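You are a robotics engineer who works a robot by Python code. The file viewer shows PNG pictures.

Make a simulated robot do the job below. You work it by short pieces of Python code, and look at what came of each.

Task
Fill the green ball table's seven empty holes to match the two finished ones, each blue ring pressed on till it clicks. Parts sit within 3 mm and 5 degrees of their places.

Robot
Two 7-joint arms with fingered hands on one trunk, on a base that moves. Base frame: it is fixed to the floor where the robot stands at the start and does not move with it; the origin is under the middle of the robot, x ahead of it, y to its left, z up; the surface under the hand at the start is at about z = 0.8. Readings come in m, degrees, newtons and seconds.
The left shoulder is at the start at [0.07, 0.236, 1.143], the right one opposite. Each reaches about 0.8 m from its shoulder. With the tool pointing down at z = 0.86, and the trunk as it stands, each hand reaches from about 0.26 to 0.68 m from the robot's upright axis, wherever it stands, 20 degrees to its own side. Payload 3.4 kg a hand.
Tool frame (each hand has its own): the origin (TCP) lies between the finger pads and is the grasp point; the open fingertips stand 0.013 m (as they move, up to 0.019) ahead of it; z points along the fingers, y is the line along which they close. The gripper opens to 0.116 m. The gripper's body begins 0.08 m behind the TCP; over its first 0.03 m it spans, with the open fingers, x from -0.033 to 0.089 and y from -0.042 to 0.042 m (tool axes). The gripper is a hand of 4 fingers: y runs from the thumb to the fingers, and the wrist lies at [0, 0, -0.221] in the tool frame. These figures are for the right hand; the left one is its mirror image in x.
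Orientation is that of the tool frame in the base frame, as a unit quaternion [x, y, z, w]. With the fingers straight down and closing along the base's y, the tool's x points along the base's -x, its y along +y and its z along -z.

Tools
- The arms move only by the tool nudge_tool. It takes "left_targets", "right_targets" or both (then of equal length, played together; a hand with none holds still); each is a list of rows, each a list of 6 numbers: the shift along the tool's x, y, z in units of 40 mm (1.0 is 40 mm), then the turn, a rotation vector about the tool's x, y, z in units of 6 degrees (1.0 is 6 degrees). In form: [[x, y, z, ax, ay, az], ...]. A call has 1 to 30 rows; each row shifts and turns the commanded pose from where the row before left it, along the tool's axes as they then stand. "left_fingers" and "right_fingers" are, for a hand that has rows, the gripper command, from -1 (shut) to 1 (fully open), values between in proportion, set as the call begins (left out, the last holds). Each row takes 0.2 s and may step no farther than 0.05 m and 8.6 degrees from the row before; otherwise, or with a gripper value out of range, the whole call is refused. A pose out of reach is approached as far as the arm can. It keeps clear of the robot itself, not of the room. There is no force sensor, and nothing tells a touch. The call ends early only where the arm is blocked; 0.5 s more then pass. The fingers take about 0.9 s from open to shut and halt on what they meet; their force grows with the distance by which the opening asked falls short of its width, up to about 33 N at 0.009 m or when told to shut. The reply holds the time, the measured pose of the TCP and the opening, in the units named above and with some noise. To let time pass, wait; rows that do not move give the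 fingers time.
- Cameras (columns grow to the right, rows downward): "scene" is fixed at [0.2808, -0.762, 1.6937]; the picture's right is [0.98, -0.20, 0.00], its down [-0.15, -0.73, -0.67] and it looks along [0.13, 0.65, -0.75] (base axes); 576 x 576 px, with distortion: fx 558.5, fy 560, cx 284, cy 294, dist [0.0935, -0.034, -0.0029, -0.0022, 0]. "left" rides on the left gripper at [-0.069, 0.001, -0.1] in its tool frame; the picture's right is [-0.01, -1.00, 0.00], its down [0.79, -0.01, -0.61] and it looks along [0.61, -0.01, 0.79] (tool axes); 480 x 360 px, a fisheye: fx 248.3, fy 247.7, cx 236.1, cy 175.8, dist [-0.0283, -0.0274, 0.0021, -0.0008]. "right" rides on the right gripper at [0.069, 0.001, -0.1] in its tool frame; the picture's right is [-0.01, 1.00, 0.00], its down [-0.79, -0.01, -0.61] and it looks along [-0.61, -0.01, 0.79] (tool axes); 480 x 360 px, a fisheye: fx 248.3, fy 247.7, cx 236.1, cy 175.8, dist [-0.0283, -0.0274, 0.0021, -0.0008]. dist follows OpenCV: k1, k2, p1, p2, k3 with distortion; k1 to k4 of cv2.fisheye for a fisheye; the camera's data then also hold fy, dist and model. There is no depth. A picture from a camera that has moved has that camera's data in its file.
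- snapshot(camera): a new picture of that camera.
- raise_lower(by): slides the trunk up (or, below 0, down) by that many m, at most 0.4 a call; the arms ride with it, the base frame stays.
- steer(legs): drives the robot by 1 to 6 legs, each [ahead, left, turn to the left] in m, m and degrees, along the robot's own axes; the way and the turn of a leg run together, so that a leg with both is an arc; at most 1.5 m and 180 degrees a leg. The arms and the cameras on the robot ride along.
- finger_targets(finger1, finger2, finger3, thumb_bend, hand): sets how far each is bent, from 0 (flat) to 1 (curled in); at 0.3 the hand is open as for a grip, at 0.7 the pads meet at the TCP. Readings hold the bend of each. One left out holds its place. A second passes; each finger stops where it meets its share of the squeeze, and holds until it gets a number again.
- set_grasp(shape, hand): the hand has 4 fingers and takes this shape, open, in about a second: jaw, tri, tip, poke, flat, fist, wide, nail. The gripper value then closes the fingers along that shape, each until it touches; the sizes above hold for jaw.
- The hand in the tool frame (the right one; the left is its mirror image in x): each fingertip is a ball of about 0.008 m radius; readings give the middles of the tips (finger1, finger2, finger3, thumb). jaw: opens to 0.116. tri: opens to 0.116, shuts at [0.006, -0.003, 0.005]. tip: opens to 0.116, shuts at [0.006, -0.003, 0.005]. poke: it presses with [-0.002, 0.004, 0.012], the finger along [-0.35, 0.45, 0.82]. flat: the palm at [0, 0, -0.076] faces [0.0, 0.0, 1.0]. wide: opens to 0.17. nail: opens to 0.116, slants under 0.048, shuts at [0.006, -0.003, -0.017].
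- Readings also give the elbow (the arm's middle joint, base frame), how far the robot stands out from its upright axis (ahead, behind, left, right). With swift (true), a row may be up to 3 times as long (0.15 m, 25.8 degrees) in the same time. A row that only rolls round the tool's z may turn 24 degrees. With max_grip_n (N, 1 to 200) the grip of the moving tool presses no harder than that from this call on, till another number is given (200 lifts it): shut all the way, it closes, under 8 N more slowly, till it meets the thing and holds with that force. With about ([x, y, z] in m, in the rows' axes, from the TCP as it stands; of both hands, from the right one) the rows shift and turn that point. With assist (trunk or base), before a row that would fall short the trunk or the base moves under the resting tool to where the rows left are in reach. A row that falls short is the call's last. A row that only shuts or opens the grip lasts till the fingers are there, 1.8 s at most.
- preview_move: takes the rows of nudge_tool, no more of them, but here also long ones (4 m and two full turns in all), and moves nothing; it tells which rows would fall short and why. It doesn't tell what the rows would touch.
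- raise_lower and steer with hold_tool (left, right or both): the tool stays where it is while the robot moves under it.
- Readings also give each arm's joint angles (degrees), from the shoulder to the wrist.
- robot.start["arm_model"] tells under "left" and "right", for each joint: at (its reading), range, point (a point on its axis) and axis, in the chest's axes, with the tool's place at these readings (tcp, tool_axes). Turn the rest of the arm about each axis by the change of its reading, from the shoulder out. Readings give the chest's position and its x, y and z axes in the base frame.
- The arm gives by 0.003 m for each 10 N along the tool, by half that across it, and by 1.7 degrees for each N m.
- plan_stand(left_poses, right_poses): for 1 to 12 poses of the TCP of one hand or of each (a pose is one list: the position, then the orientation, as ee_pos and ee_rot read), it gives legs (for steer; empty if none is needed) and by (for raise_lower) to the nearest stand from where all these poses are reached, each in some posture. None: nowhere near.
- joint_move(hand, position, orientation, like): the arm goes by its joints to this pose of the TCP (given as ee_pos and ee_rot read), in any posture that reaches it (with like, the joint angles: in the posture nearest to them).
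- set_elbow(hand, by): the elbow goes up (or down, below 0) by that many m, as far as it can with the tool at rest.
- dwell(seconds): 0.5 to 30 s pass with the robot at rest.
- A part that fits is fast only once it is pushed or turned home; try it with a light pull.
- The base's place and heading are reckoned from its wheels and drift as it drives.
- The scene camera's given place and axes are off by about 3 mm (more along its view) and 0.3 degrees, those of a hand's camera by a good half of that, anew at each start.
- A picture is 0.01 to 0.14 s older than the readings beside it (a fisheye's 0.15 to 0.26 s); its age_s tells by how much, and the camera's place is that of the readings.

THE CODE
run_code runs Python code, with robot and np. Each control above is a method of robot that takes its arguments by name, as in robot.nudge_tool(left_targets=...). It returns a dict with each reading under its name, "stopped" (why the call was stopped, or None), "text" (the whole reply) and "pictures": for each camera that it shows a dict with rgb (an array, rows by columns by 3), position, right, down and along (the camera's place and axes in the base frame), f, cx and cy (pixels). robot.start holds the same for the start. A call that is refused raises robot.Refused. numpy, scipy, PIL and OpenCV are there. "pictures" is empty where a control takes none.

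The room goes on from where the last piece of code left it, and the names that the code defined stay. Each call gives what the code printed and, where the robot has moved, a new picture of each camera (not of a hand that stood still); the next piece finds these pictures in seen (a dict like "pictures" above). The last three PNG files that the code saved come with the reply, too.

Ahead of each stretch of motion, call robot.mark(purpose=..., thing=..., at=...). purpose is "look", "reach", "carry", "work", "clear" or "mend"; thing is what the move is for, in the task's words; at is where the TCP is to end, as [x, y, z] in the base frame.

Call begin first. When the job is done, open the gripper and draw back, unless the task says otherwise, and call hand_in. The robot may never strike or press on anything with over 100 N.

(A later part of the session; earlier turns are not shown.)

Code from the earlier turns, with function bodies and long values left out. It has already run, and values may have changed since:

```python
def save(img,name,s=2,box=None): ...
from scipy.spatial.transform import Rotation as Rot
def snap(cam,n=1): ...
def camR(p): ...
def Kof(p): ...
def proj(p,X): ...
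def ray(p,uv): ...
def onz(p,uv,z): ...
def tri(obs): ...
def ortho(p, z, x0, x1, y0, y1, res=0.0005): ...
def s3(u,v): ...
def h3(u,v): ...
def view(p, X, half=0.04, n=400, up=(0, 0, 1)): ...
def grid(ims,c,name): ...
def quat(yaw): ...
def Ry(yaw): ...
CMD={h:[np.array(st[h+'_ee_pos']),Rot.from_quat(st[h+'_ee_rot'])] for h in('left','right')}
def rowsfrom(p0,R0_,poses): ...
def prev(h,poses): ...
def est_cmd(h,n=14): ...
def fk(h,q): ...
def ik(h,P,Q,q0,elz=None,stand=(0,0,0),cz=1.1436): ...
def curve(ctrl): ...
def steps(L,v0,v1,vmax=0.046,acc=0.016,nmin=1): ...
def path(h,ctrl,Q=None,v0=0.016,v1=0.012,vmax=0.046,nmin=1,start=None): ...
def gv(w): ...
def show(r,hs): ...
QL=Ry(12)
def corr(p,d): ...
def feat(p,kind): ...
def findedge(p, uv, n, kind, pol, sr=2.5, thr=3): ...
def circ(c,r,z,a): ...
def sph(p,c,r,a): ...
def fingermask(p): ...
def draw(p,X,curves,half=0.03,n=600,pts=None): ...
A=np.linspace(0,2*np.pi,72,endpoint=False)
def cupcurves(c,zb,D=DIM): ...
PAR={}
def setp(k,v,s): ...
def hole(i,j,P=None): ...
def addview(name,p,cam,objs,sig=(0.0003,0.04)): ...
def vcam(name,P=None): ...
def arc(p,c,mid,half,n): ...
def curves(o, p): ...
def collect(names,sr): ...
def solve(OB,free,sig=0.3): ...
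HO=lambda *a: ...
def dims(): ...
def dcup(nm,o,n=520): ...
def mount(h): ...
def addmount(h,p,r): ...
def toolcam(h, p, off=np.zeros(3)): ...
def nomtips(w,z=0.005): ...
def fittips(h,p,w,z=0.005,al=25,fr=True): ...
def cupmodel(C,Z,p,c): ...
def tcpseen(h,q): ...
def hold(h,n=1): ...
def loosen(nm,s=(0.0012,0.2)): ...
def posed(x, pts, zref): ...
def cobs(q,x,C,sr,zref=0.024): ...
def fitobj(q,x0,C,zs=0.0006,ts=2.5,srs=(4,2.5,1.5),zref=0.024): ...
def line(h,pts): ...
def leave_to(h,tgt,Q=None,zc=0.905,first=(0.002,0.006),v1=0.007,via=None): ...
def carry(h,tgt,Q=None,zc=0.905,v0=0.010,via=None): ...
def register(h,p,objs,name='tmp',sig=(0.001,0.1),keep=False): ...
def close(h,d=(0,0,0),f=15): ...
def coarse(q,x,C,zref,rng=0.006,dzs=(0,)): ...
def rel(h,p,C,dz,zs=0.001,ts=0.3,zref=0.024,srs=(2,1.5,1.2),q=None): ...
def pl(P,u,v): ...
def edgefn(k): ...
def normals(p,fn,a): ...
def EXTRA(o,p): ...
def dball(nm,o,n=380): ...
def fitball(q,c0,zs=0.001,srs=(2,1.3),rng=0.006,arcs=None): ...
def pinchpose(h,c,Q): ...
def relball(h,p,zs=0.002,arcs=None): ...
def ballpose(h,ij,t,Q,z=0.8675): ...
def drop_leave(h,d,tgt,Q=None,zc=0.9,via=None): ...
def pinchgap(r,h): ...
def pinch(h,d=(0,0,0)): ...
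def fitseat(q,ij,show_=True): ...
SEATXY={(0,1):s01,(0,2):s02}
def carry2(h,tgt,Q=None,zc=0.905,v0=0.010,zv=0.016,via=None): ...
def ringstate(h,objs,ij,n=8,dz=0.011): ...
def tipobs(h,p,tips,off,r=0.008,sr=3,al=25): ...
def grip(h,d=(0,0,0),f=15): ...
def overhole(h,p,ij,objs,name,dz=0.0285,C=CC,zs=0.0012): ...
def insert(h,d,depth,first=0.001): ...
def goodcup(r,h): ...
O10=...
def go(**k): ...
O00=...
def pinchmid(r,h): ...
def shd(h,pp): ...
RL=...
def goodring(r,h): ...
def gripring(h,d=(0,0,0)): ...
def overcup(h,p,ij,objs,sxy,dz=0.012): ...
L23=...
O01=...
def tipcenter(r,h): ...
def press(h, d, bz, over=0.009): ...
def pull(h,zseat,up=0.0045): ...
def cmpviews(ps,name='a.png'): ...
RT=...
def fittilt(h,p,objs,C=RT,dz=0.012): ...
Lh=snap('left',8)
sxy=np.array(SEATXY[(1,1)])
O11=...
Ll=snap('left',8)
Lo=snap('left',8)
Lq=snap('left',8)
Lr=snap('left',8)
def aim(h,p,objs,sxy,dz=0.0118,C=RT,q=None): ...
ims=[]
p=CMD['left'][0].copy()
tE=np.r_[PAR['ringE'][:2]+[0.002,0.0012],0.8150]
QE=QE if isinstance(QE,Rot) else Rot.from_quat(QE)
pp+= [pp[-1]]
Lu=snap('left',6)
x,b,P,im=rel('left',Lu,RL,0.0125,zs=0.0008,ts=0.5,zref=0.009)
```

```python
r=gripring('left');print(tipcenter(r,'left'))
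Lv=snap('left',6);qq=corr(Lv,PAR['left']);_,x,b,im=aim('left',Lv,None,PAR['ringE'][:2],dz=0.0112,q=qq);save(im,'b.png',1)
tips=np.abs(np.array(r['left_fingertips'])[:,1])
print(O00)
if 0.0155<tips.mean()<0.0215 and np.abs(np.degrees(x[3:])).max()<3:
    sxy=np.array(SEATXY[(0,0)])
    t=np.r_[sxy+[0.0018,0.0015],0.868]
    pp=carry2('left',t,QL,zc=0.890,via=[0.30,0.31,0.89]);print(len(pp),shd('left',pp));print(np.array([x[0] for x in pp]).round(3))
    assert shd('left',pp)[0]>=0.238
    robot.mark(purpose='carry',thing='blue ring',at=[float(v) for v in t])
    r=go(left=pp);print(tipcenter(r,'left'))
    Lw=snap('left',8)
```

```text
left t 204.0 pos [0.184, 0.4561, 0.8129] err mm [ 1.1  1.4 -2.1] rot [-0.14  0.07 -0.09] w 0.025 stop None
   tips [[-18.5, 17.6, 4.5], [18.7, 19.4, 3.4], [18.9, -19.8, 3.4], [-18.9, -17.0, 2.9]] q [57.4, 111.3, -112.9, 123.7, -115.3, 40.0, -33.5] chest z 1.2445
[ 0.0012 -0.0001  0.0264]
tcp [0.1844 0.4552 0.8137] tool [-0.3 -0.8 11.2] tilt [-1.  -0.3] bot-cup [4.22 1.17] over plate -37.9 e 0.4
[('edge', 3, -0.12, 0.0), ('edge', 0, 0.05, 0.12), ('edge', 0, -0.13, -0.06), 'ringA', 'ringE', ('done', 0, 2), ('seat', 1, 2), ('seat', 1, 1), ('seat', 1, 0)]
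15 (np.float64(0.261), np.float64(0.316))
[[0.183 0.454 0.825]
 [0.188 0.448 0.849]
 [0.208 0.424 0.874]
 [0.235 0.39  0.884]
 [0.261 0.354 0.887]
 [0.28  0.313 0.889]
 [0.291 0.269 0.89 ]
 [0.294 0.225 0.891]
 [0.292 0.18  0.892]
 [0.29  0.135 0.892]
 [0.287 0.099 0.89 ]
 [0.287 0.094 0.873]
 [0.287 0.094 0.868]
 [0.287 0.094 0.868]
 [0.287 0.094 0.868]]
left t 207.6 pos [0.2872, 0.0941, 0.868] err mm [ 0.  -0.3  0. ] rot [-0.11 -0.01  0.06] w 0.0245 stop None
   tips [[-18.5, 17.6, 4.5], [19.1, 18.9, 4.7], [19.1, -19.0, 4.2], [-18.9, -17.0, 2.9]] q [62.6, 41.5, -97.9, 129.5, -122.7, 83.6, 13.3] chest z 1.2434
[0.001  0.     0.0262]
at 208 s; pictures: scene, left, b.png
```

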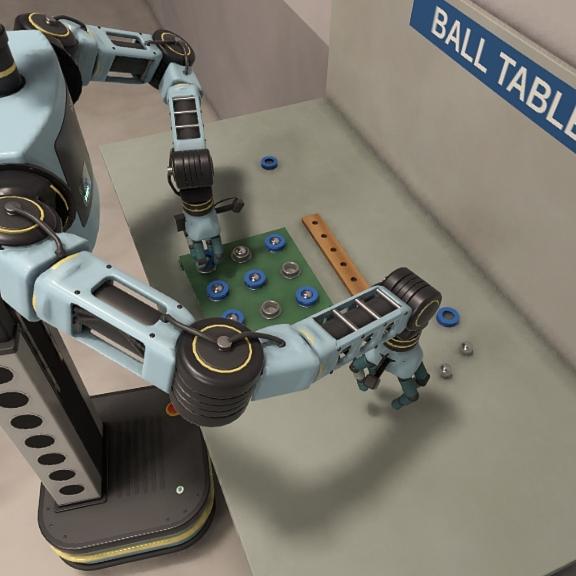

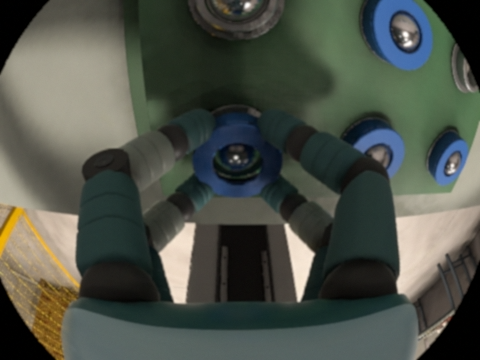

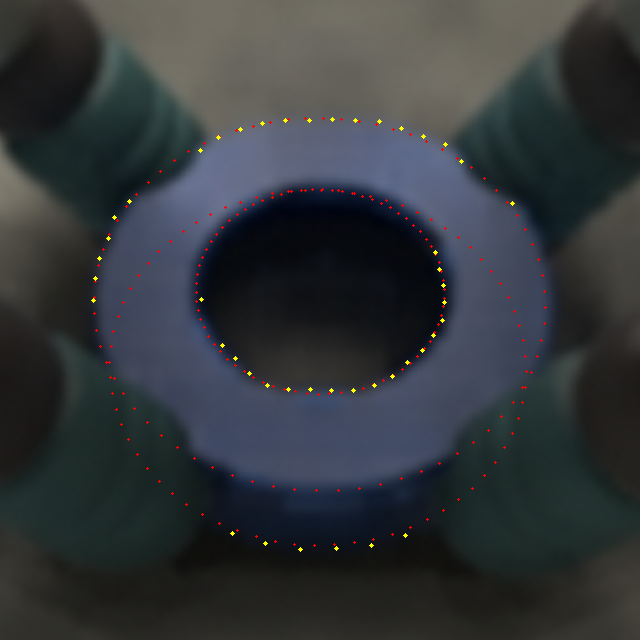

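```python
O00=[('edge', 3, -0.12, -0.02), ('edge', 0, 0.03, 0.05),('edge', 0, -0.05, -0.03), ('done', 0, 2),('done', 0, 1), ('done', 1, 1), ('seat', 1, 0),('seat',1,2)]
def cupdraw(q,s):
    D=dims();z0=PAR['zp'][0]-0.0166
    return np.clip(draw(q,np.r_[s,0.858],[circ(s,D['rf'],z0+0.0166,A),circ(s,D['rc'],z0+D['hc'],A),circ(s,D['ri'],z0+D['hc'],A)],half=0.032,n=640)*1.8,0,255).astype(np.uint8)
q,x,b,im=aim('left',Lw,O00,sxy,dz=0.0103)
grid([im,cupdraw(q,sxy)],2,'a.png')
_=fittilt('left',Lw,O00,dz=0.0103)
```

```text
reg [-1.4  0.4 -0.7 -1.3  1.   2. ] [0.2 0.2 0.2 1.4 1.2 1.2] 0.31
tcp [0.286  0.0932 0.8665] tool [-1.5 -0.4 10.3] tilt [-0.1  0.8] bot-cup [2.18 0.21] over plate 15.9 e 0.47
reg [-1.4  0.4 -0.7 -1.3  1.   2. ] [0.2 0.2 0.2 1.4 1.2 1.2] 0.31
tcp [0.286  0.0932 0.8665] x [0.2879 0.0932 0.8567] tilt [-0.4  0.2] bot [0.2879 0.0931 0.8567] top [0.2879 0.0932 0.8689] e 0.35 49 top-cup [2.5 0.3] bot-cup [2.5 0.3] bot over plate 16.3
at 208 s; pictures: a.png
```

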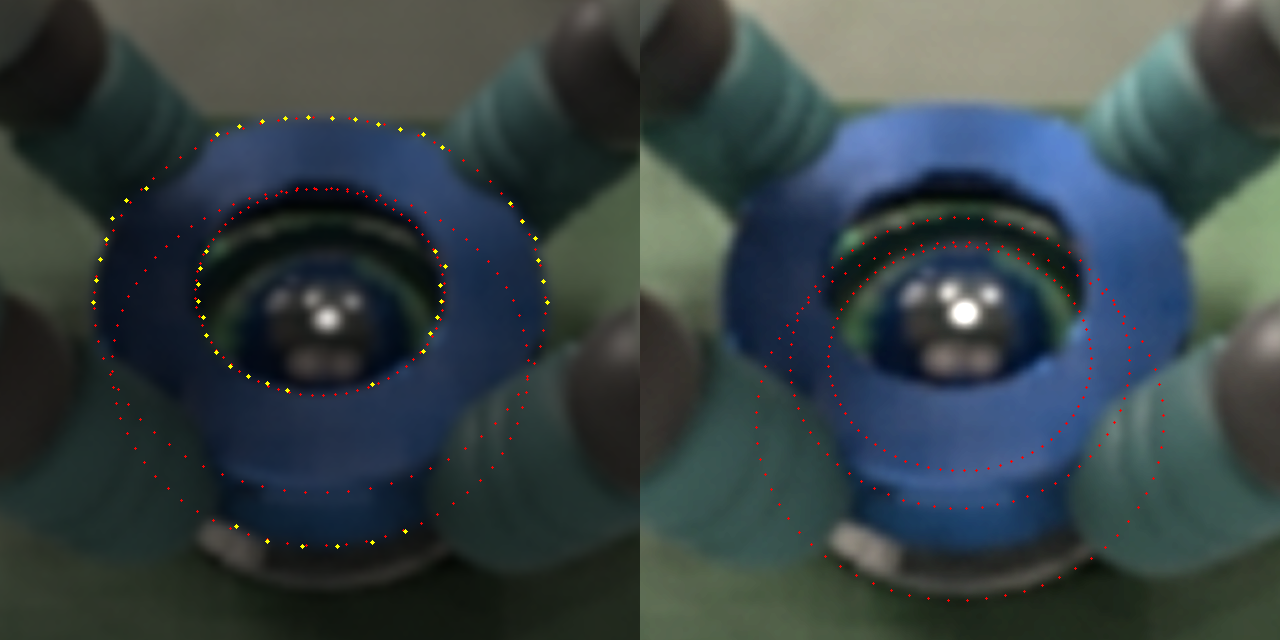

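```python
p=CMD['left'][0].copy();P2=p+[-0.0013,-0.0001,0]
robot.mark(purpose='carry',thing='blue ring',at=[float(P2[0]),float(P2[1]),0.8615])
r=go(left=line('left',[np.r_[P2[:2],z] for z in(0.8676,0.8665,0.8645,0.8625,0.8612,0.8612,0.8612)]))
Lx=snap('left',8);q,x,b,im=aim('left',Lx,O00,sxy,dz=0.0103)
cmpviews([Lw,Lx,Lr],'b.png')
```

```text
left t 209.7 pos [0.286, 0.094, 0.8593] err mm [ 0.1 -0.3 -1.9] rot [-0.11 -0.01  0.06] w 0.0243 stop None
   tips [[-18.5, 17.6, 4.5], [19.1, 18.9, 4.7], [19.1, -19.0, 4.2], [-18.9, -17.0, 2.9]] q [62.0, 41.2, -98.4, 128.9, -123.7, 83.1, 13.3] chest z 1.2434
reg [ 0.   0.8  0.1 -1.9  0.4  2.2] [0.2 0.2 0.2 1.5 1.3 1.2] 0.35
tcp [0.2849 0.0929 0.8604] tool [-1.4 -0.4 10.3] tilt [1.2 0.9] bot-cup [ 1.   -0.15] over plate 9.8 e 0.51
at 210 s; pictures: scene, left, b.png
```

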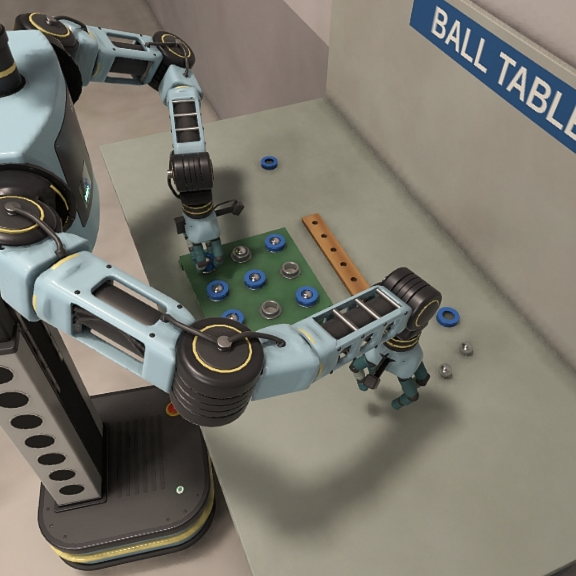

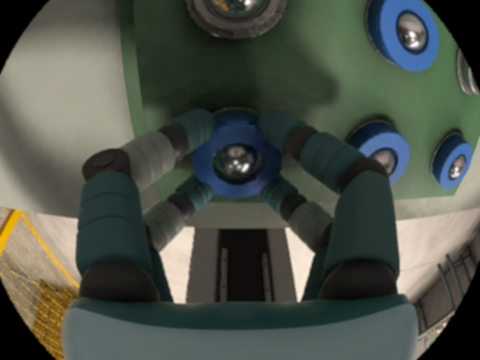

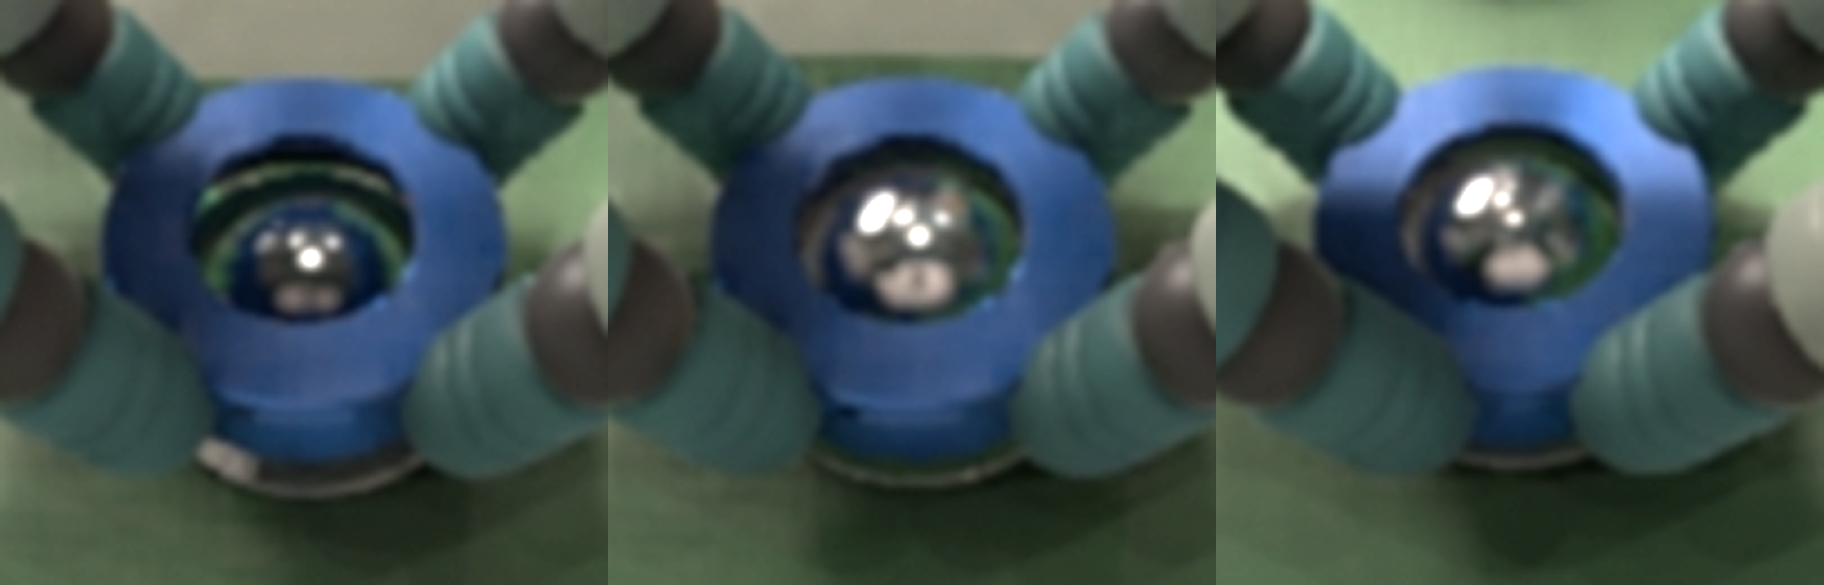

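```python
p=CMD['left'][0].copy()
robot.mark(purpose='work',thing='blue ring',at=[float(v) for v in np.r_[p[:2],0.855]])
r=go(left=line('left',[np.r_[p[:2],z] for z in(0.8585,0.8555,0.8525,0.850,0.848,0.848,0.848)]))
Ly=snap('left',8);q,x,b,im=aim('left',Ly,O00,sxy,dz=0.0093)
cmpviews([Lx,Ly,Lh],'b.png')
```

```text
left t 211.2 pos [0.2858, 0.0951, 0.8553] err mm [-0.1  0.8  7.3] rot [-0.1  -0.13  0.06] w 0.0248 stop None
   tips [[-18.5, 17.6, 4.5], [19.1, 18.9, 4.7], [19.1, -19.0, 4.2], [-20.1, -16.9, 2.7]] q [61.4, 41.1, -98.9, 128.0, -124.6, 82.4, 12.9] chest z 1.2435
reg [-0.1  0.5 -0.3 -1.5  1.4  1.3] [0.2 0.2 0.2 1.5 1.2 1.2] 0.33
tcp [0.2848 0.0931 0.8546] tool [-1.1 -0.2  9.3] tilt [-0.1  2.4] bot-cup [0.56 0.21] over plate 4.9 e 0.29
at 211 s; pictures: scene, left, b.png
```

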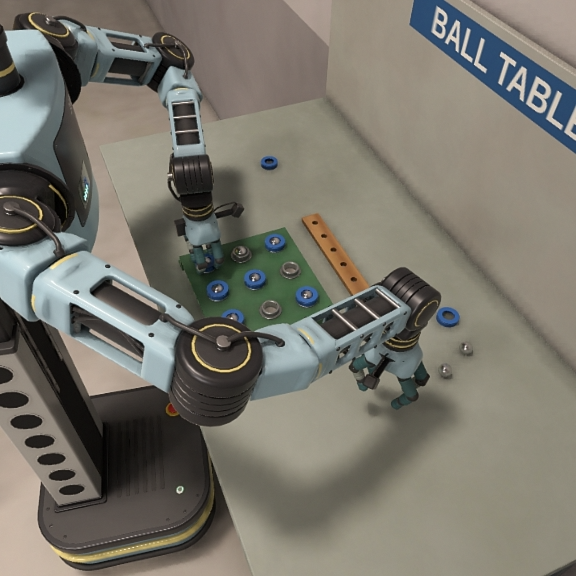

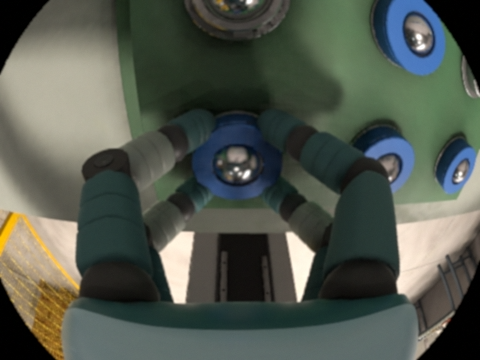

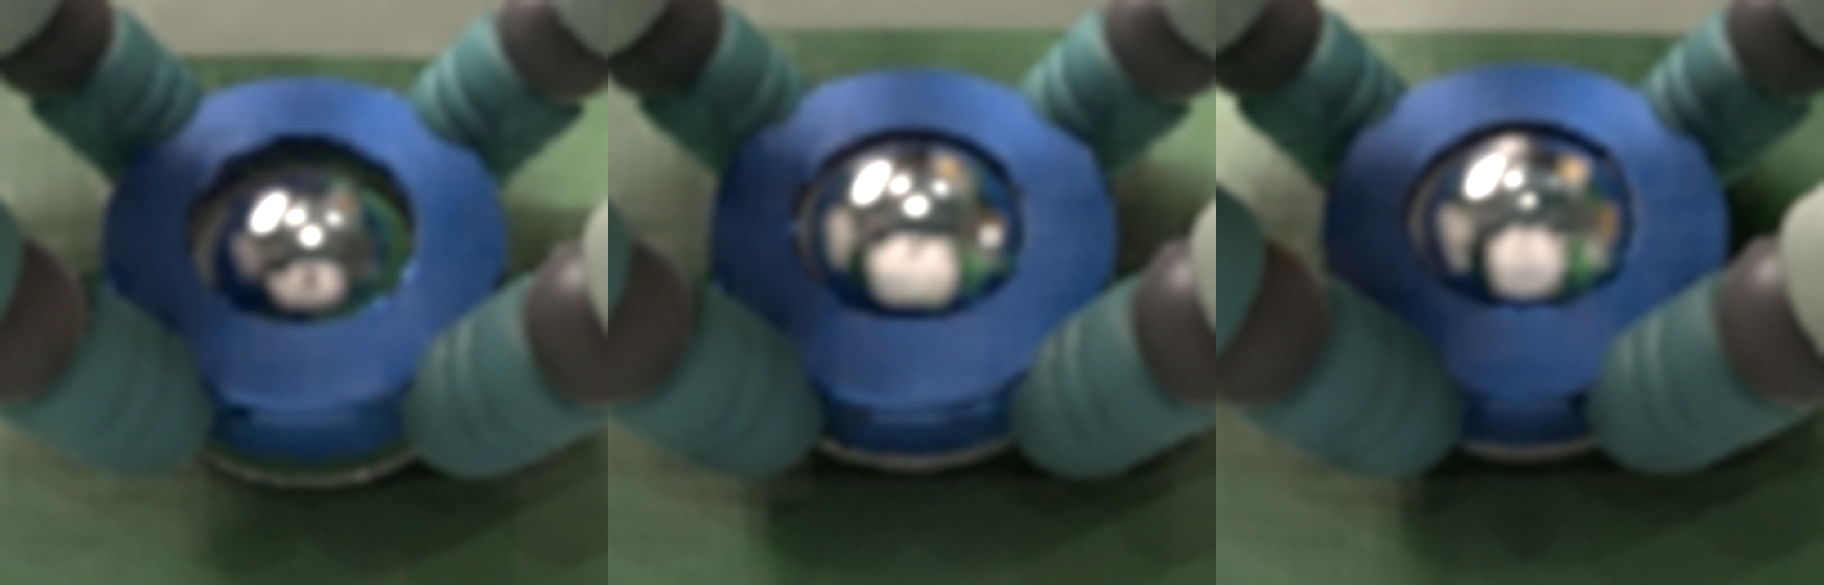

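```python
p=CMD['left'][0].copy()
robot.mark(purpose='work',thing='blue ring',at=[float(p[0]),float(p[1]),0.8605])
r=pull('left',0.856)
Lz=snap('left',8);q,x,b,im=aim('left',Lz,O00,sxy,dz=0.0103)
cmpviews([Lx,Ly,Lz],'b.png')
```

```text
left t 212.5 pos [0.2858, 0.0951, 0.8587] err mm [-0.1  0.8 -1.8] rot [-0.11 -0.01  0.06] w 0.0248 stop None
   tips [[-18.5, 17.6, 4.5], [19.1, 18.9, 4.7], [19.1, -19.0, 4.2], [-20.1, -16.9, 2.7]] q [61.8, 41.6, -98.4, 128.9, -123.9, 82.9, 13.0] chest z 1.2431
reg [ 0.1  1.   0.7 -2.1  1.1  2.6] [0.2 0.2 0.2 1.4 1.2 1.2] 0.3
tcp [0.2846 0.094  0.8591] tool [-1.3 -0.4 10.3] tilt [1.9 1.8] bot-cup [0.58 1.03] over plate 8.4 e 0.45
at 213 s; pictures: scene, left, b.png
```

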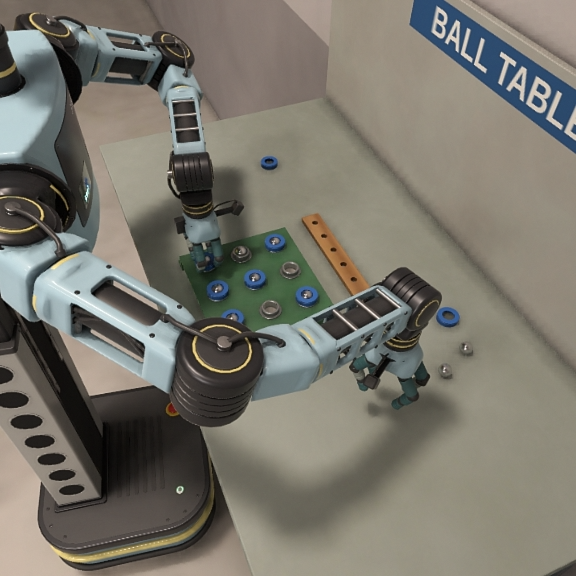

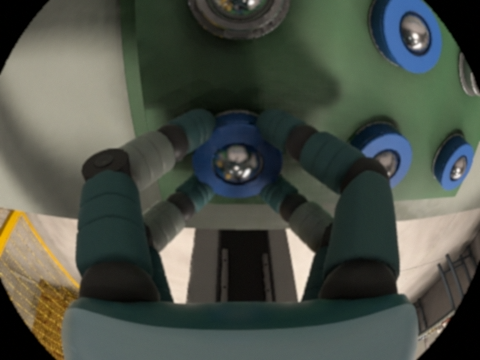

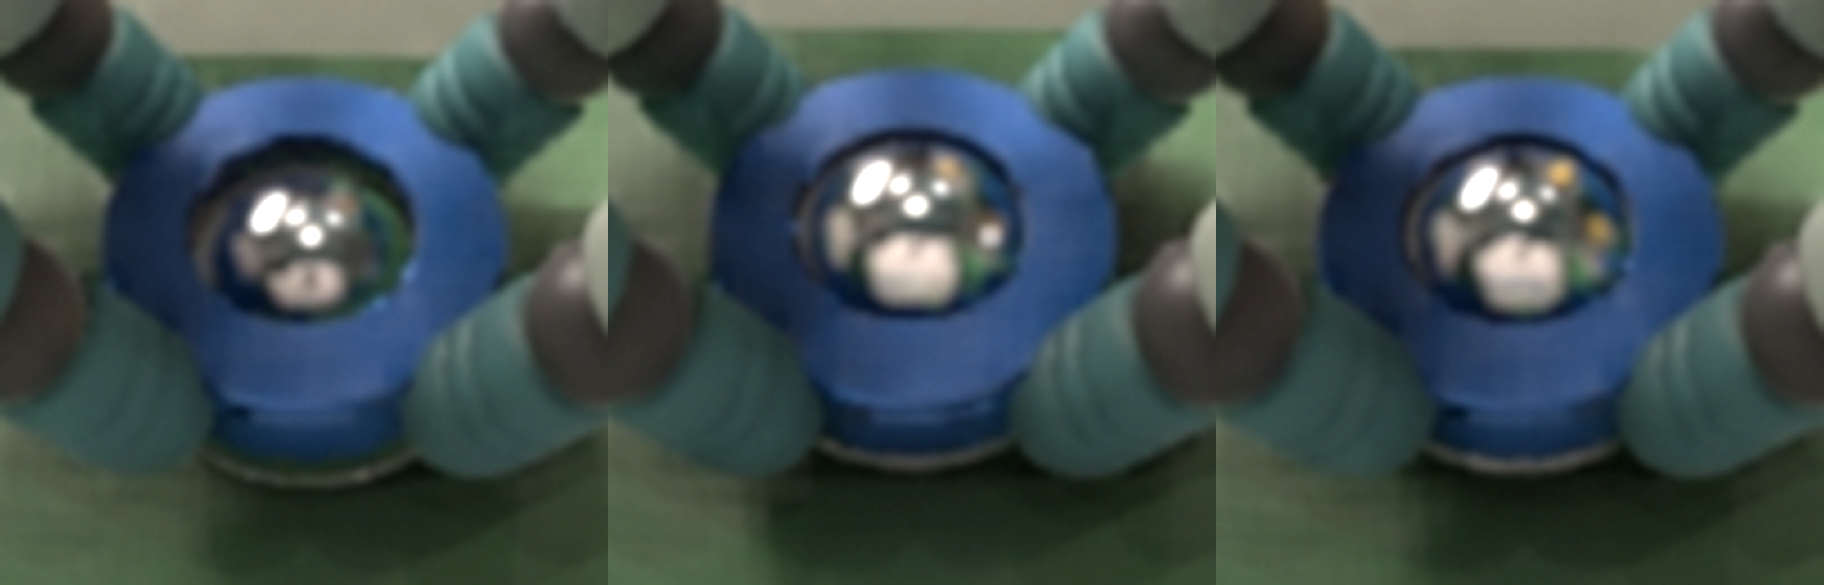

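```python
p=CMD['left'][0].copy()
robot.mark(purpose='work',thing='blue ring',at=[float(p[0]),float(p[1]),0.8545])
r=go(left=line('left',[np.r_[p[:2],z] for z in(0.8575,0.8545)]))
tD=np.r_[PAR['ringD'][:2]+[0.0028,0.0012],0.8145]
QD=quat(24);QD=QD if isinstance(QD,Rot) else Rot.from_quat(QD)
pp=hold('left',2)+leave_to('left',tD,QD,zc=0.888,via=[0.305,0.27,0.886]);pp+= [pp[-1]]
print(len(pp),shd('left',pp));print(np.array([x[0] for x in pp]).round(3))
assert shd('left',pp)[0]>=0.24
robot.mark(purpose='reach',thing='blue ring',at=[float(v) for v in tD])
r=go(left=pp,lw=0.045)
M1=snap('left',6);x,b,P,im=rel('left',M1,RL,0.012,zs=0.0003,ts=0.5,zref=0.009);save(im,'a.png',1)
```

```text
left t 213.3 pos [0.2869, 0.0957, 0.8558] err mm [1.  1.4 1.3] rot [-0.01  0.11  0.06] w 0.0248 stop None
   tips [[-18.5, 17.6, 4.5], [19.1, 18.9, 4.7], [19.1, -19.0, 4.2], [-20.1, -16.9, 2.7]] q [61.4, 41.4, -98.7, 128.1, -124.2, 82.5, 12.7] chest z 1.2431
17 (np.float64(0.267), np.float64(0.376))
[[0.286 0.094 0.854]
 [0.286 0.094 0.854]
 [0.286 0.094 0.856]
 [0.286 0.094 0.86 ]
 [0.287 0.103 0.875]
 [0.29  0.133 0.885]
 [0.295 0.177 0.887]
 [0.299 0.221 0.887]
 [0.301 0.265 0.887]
 [0.302 0.31  0.887]
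 [0.301 0.354 0.887]
 [0.299 0.398 0.886]
 [0.298 0.441 0.878]
 [0.297 0.449 0.843]
 [0.297 0.449 0.821]
 [0.297 0.449 0.814]
 [0.297 0.449 0.814]]
left t 217.7 pos [0.2979, 0.4504, 0.8139] err mm [ 0.6  1.7 -0.6] rot [ 0.02 -0.11  0.01] w 0.0463 stop None
   tips [[-18.3, 30.5, 3.7], [19.4, 31.0, 3.5], [19.2, -31.1, 4.2], [-17.8, -31.1, 4.0]] q [57.4, 94.4, -99.2, 111.3, -105.3, 50.5, -44.0] chest z 1.2417
rel mm [ -1.4  -1.4 -11.5] tool [ 1.8 -0.7 11.5] tilt [-0.1  0.2] world [0.297  0.4486 0.8021] e 0.6
at 218 s; pictures: scene, left, a.png
```

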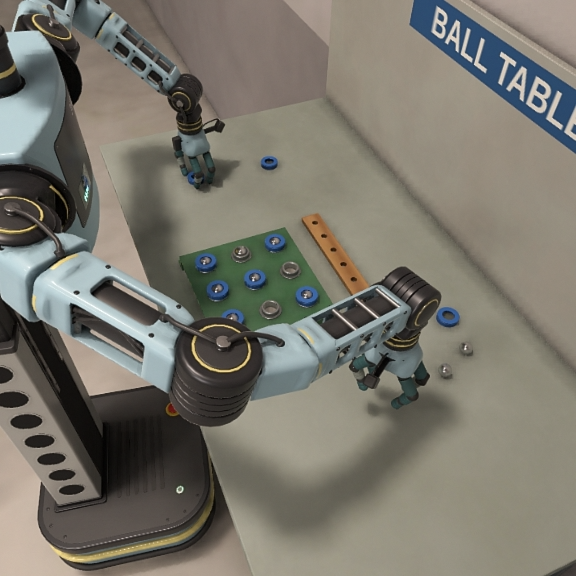

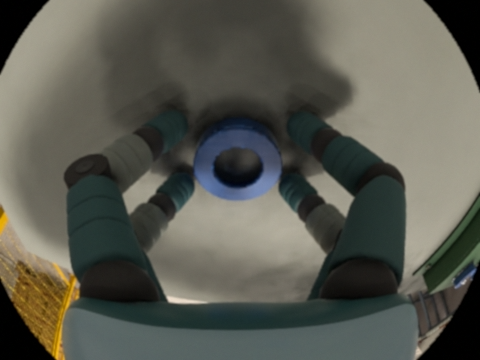

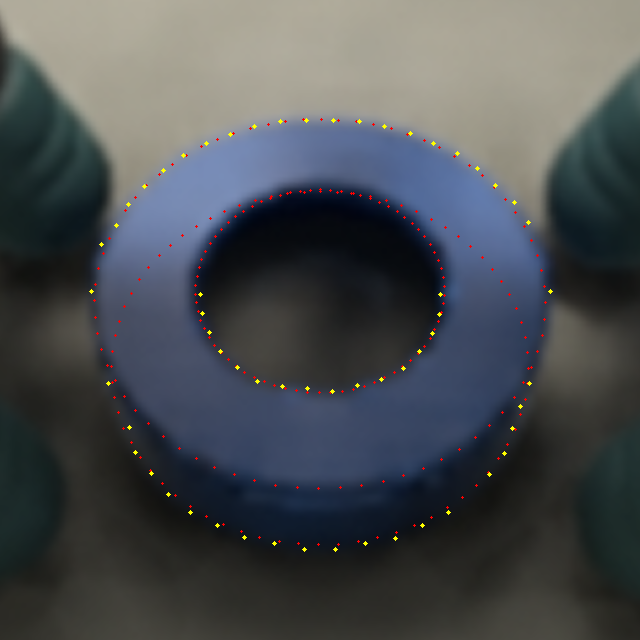

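```python
d=QD.apply([0.003,-0.0003,0]);d[2]=0.0002
r=gripring('left',d);print(tipcenter(r,'left'))
M2=snap('left',6);qq=corr(M2,PAR['left']);_,x,b,im=aim('left',M2,None,PAR['ringD'][:2],dz=0.0108,q=qq);save(im,'b.png',1)
tips=np.abs(np.array(r['left_fingertips'])[:,1]);tc=tipcenter(r,'left')
print(O10)
if 0.0155<tips.mean()<0.0215 and np.abs(np.degrees(x[3:])).max()<3:
    sxy=np.array(SEATXY[(1,0)])
    t=np.r_[sxy+[0.0003,0.0014]-QL.apply([tc[0]-0.001,tc[1],0])[:2],0.868]
    pp=carry2('left',t,QL,zc=0.890);print(len(pp),shd('left',pp));print(np.array([x[0] for x in pp]).round(4))
    assert shd('left',pp)[0]>=0.238
    robot.mark(purpose='carry',thing='blue ring',at=[float(v) for v in t])
    r=go(left=pp);print(tipcenter(r,'left'))
    M3=snap('left',8)
```

```text
left t 219.1 pos [0.2964, 0.4485, 0.8127] err mm [ 1.7  1.3 -2. ] rot [ 0.05 -0.22  0.01] w 0.0263 stop None
   tips [[-18.7, 16.1, 2.7], [19.3, 20.7, 3.9], [19.0, -17.5, 3.5], [-18.2, -17.7, 3.8]] q [57.2, 94.6, -99.2, 111.8, -105.8, 50.4, -43.3] chest z 1.2415
[0.0014 0.0008 0.0261]
tcp [0.2976 0.4482 0.8113] tool [-1.1  0.6 10.8] tilt [0.1 0.4] bot-cup [3.92 1.71] over plate -39.8 e 0.45
[('edge', 3, -0.04, 0.08), ('edge', 0, 0.05, 0.12), ('hole', 0, 0), 'ringA', 'ringD', ('done', 2, 0), ('done', 0, 2), ('seat', 1, 2), ('seat', 1, 1), ('edge', 2, -0.05, 0.05)]
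14 (np.float64(0.296), np.float64(0.365))
[[0.2949 0.4462 0.8241]
 [0.2972 0.435  0.8455]
 [0.3039 0.4023 0.8665]
 [0.3124 0.3613 0.878 ]
 [0.3211 0.3191 0.8839]
 [0.3299 0.2765 0.8866]
 [0.3387 0.2339 0.8881]
 [0.3475 0.1913 0.8895]
 [0.3563 0.1487 0.8903]
 [0.3634 0.1144 0.8896]
 [0.3642 0.1107 0.8727]
 [0.3642 0.1107 0.868 ]
 [0.3642 0.1107 0.868 ]
 [0.3642 0.1107 0.868 ]]
left t 222.6 pos [0.3654, 0.1102, 0.8674] err mm [ 1.2 -0.5 -0.6] rot [-0.23 -0.02  0.06] w 0.0257 stop None
   tips [[-19.3, 15.3, 2.4], [19.4, 18.6, 3.2], [18.2, -15.3, 2.7], [-19.5, -17.6, 2.9]] q [67.9, 41.6, -96.0, 116.8, -114.5, 79.4, 0.5] chest z 1.2429
[-0.0001  0.0006  0.0254]
at 223 s; pictures: scene, left, b.png
```

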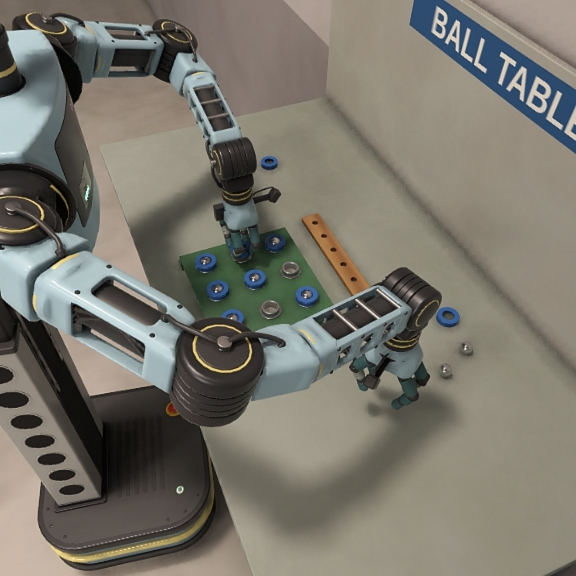

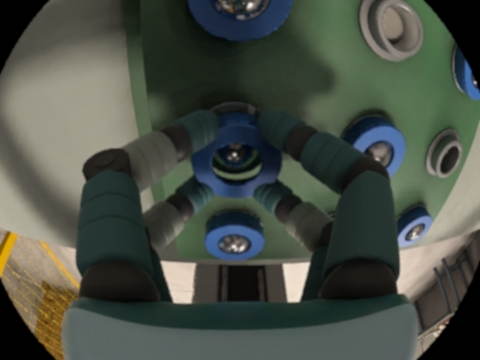

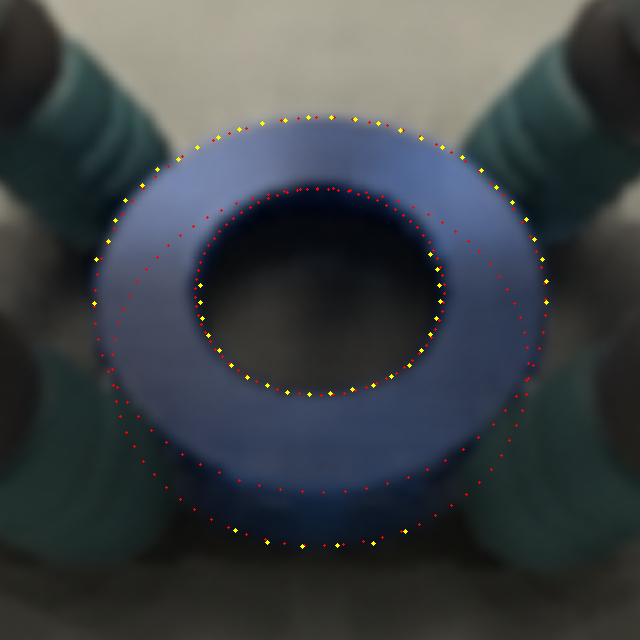

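```python
O10=[('edge', 3, -0.03, 0.07), ('done', 0, 0),('done', 2, 0),('done', 1, 1), ('seat', 2, 1),('seat',1,2),('edge',0,0.03,0.05),('done',0,2)]
q,x,b,im=aim('left',M3,O10,sxy,dz=0.0105)
grid([im,cupdraw(q,sxy)],2,'a.png')
_=fittilt('left',M3,O10,dz=0.0105)
cmpviews([Lw,M3,Ll],'b.png')
```

```text
reg [ 0.5  2.   0.6 -0.8 -1.2 -0.1] [0.2 0.2 0.2 1.  1.  0.9] 0.27
tcp [0.3627 0.109  0.8676] tool [-0.8  0.1 10.5] tilt [1.1 0.8] bot-cup [ 0.21 -0.69] over plate 16.7 e 0.42
reg [ 0.5  2.   0.6 -0.8 -1.2 -0.1] [0.2 0.2 0.2 1.  1.  0.9] 0.27
tcp [0.3627 0.109  0.8676] x [0.3648 0.1092 0.8586] tilt [ 0.8 -0.4] bot [0.3648 0.1093 0.8586] top [0.3648 0.1092 0.8708] e 0.4 51 top-cup [ 1.4 -0.8] bot-cup [ 1.5 -0.6] bot over plate 18.2
at 223 s; pictures: a.png, b.png
```

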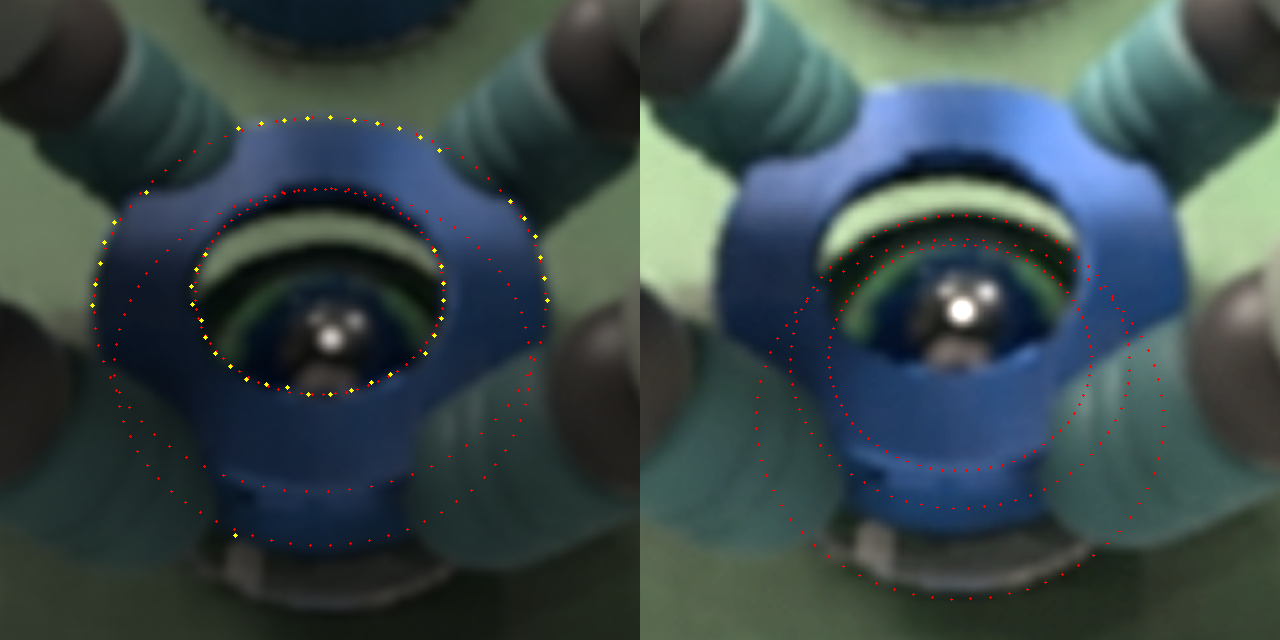

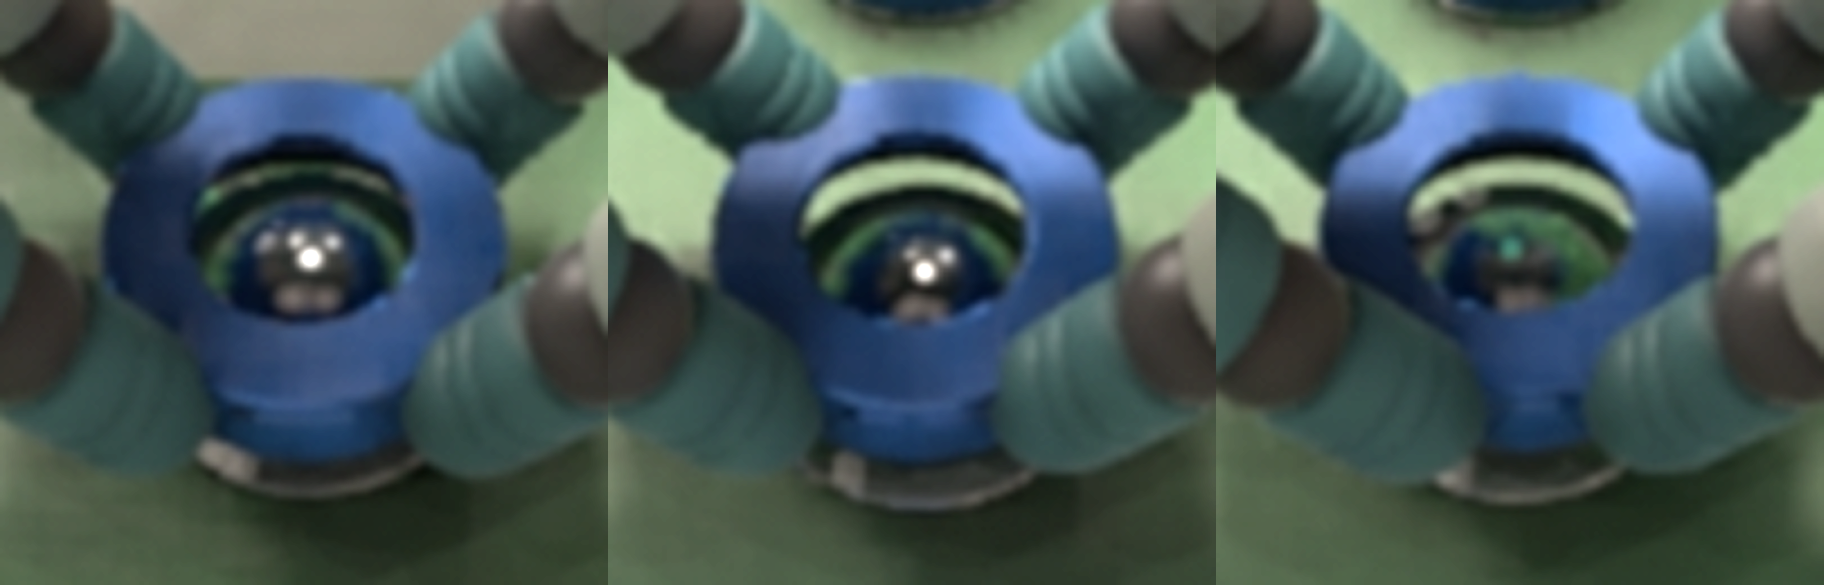

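```python
p=CMD['left'][0].copy();P2=p+[0.0,0.0007,0]
robot.mark(purpose='carry',thing='blue ring',at=[float(P2[0]),float(P2[1]),0.8612])
r=go(left=line('left',[np.r_[P2[:2],z] for z in(0.8672,0.866,0.864,0.8622,0.861,0.861,0.861)]))
M4=snap('left',8);q,x,b,im=aim('left',M4,O10,sxy,dz=0.0102)
cmpviews([M3,M4,Lx],'b.png')
```

```text
left t 224.7 pos [0.3648, 0.1117, 0.8602] err mm [ 0.6  0.3 -0.8] rot [-0.23 -0.02  0.06] w 0.0257 stop None
   tips [[-19.3, 15.3, 2.4], [19.4, 18.6, 3.2], [18.2, -15.3, 2.7], [-19.5, -17.6, 2.9]] q [67.2, 41.3, -96.5, 115.9, -115.3, 78.6, 0.2] chest z 1.2429
reg [ 0.7  1.4  0.8 -0.9 -1.1  1.9] [0.2 0.2 0.2 1.1 1.1 0.9] 0.31
tcp [0.3631 0.1095 0.86  ] tool [-1.2 -0.1 10.2] tilt [0.6 1.1] bot-cup [ 1.01 -0.27] over plate 9.4 e 0.62
at 225 s; pictures: scene, left, b.png
```

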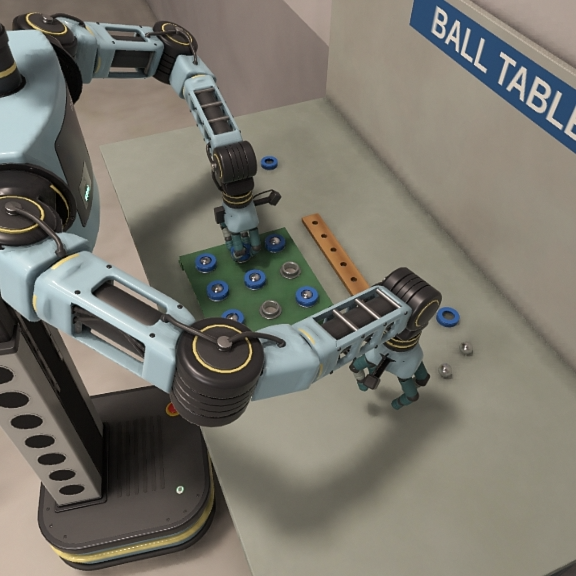

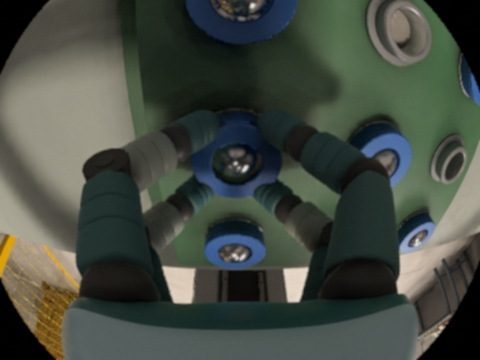

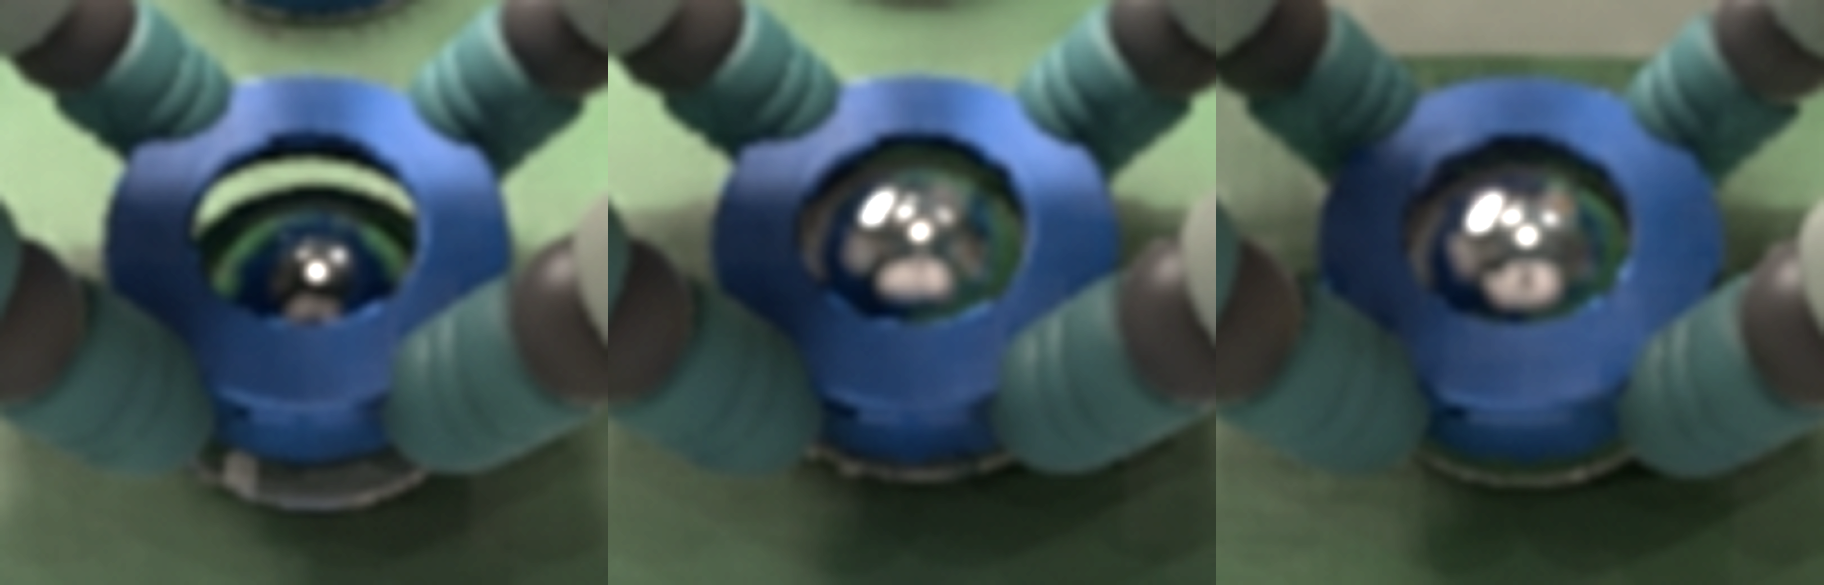

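```python
p=CMD['left'][0].copy()
robot.mark(purpose='work',thing='blue ring',at=[float(v) for v in np.r_[p[:2],0.855]])
r=go(left=line('left',[np.r_[p[:2],z] for z in(0.8585,0.8555,0.8525,0.850,0.848,0.848,0.848)]))
M5=snap('left',8);q,x,b,im=aim('left',M5,O10,sxy,dz=0.0093)
if b[2]-PAR['zp'][0]<0.0058 and np.abs(np.degrees(x[3:])).max()<4:
    robot.mark(purpose='work',thing='blue ring',at=[float(p[0]),float(p[1]),0.8605])
    r=pull('left',0.856)
    M6=snap('left',8);q,x,b,im=aim('left',M6,O10,sxy,dz=0.0102)
    cmpviews([M4,M5,M6],'b.png')
else: cmpviews([M4,M5,Ly],'b.png')
```

```text
left t 226.2 pos [0.3648, 0.1113, 0.8544] err mm [ 0.6 -0.1  6.4] rot [-0.11 -0.01 -0.07] w 0.0255 stop None
   tips [[-19.1, 14.9, 2.0], [19.4, 18.6, 3.2], [18.2, -15.3, 2.7], [-19.4, -16.7, 2.5]] q [66.6, 41.1, -96.7, 115.0, -116.0, 77.9, -0.2] chest z 1.2428
reg [ 0.1  0.6 -0.5 -1.3 -0.8  1.1] [0.2 0.2 0.1 1.1 1.1 0.8] 0.3
tcp [0.3625 0.1096 0.8549] tool [-1.4 -0.   9.3] tilt [-0.9  0.9] bot-cup [ 0.54 -0.14] over plate 5.2 e 0.36
left t 227.3 pos [0.3636, 0.1125, 0.8584] err mm [-0.6  1.1 -2.1] rot [-0.23 -0.02  0.06] w 0.0253 stop None
   tips [[-20.0, 14.5, 2.3], [19.4, 18.6, 3.2], [18.2, -15.3, 2.7], [-19.4, -16.7, 2.5]] q [66.9, 41.3, -96.5, 115.8, -115.6, 78.5, 0.3] chest z 1.2433
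reg [ 0.2  1.2  1.8 -0.9 -0.9 -0.8] [0.2 0.2 0.1 1.  1.  0.8] 0.23
tcp [0.3625 0.1096 0.8582] tool [-0.9 -0.3 10.2] tilt [-0.5  2.4] bot-cup [ 0.13 -0.47] over plate 7.7 e 0.52
at 228 s; pictures: scene, b.png
```

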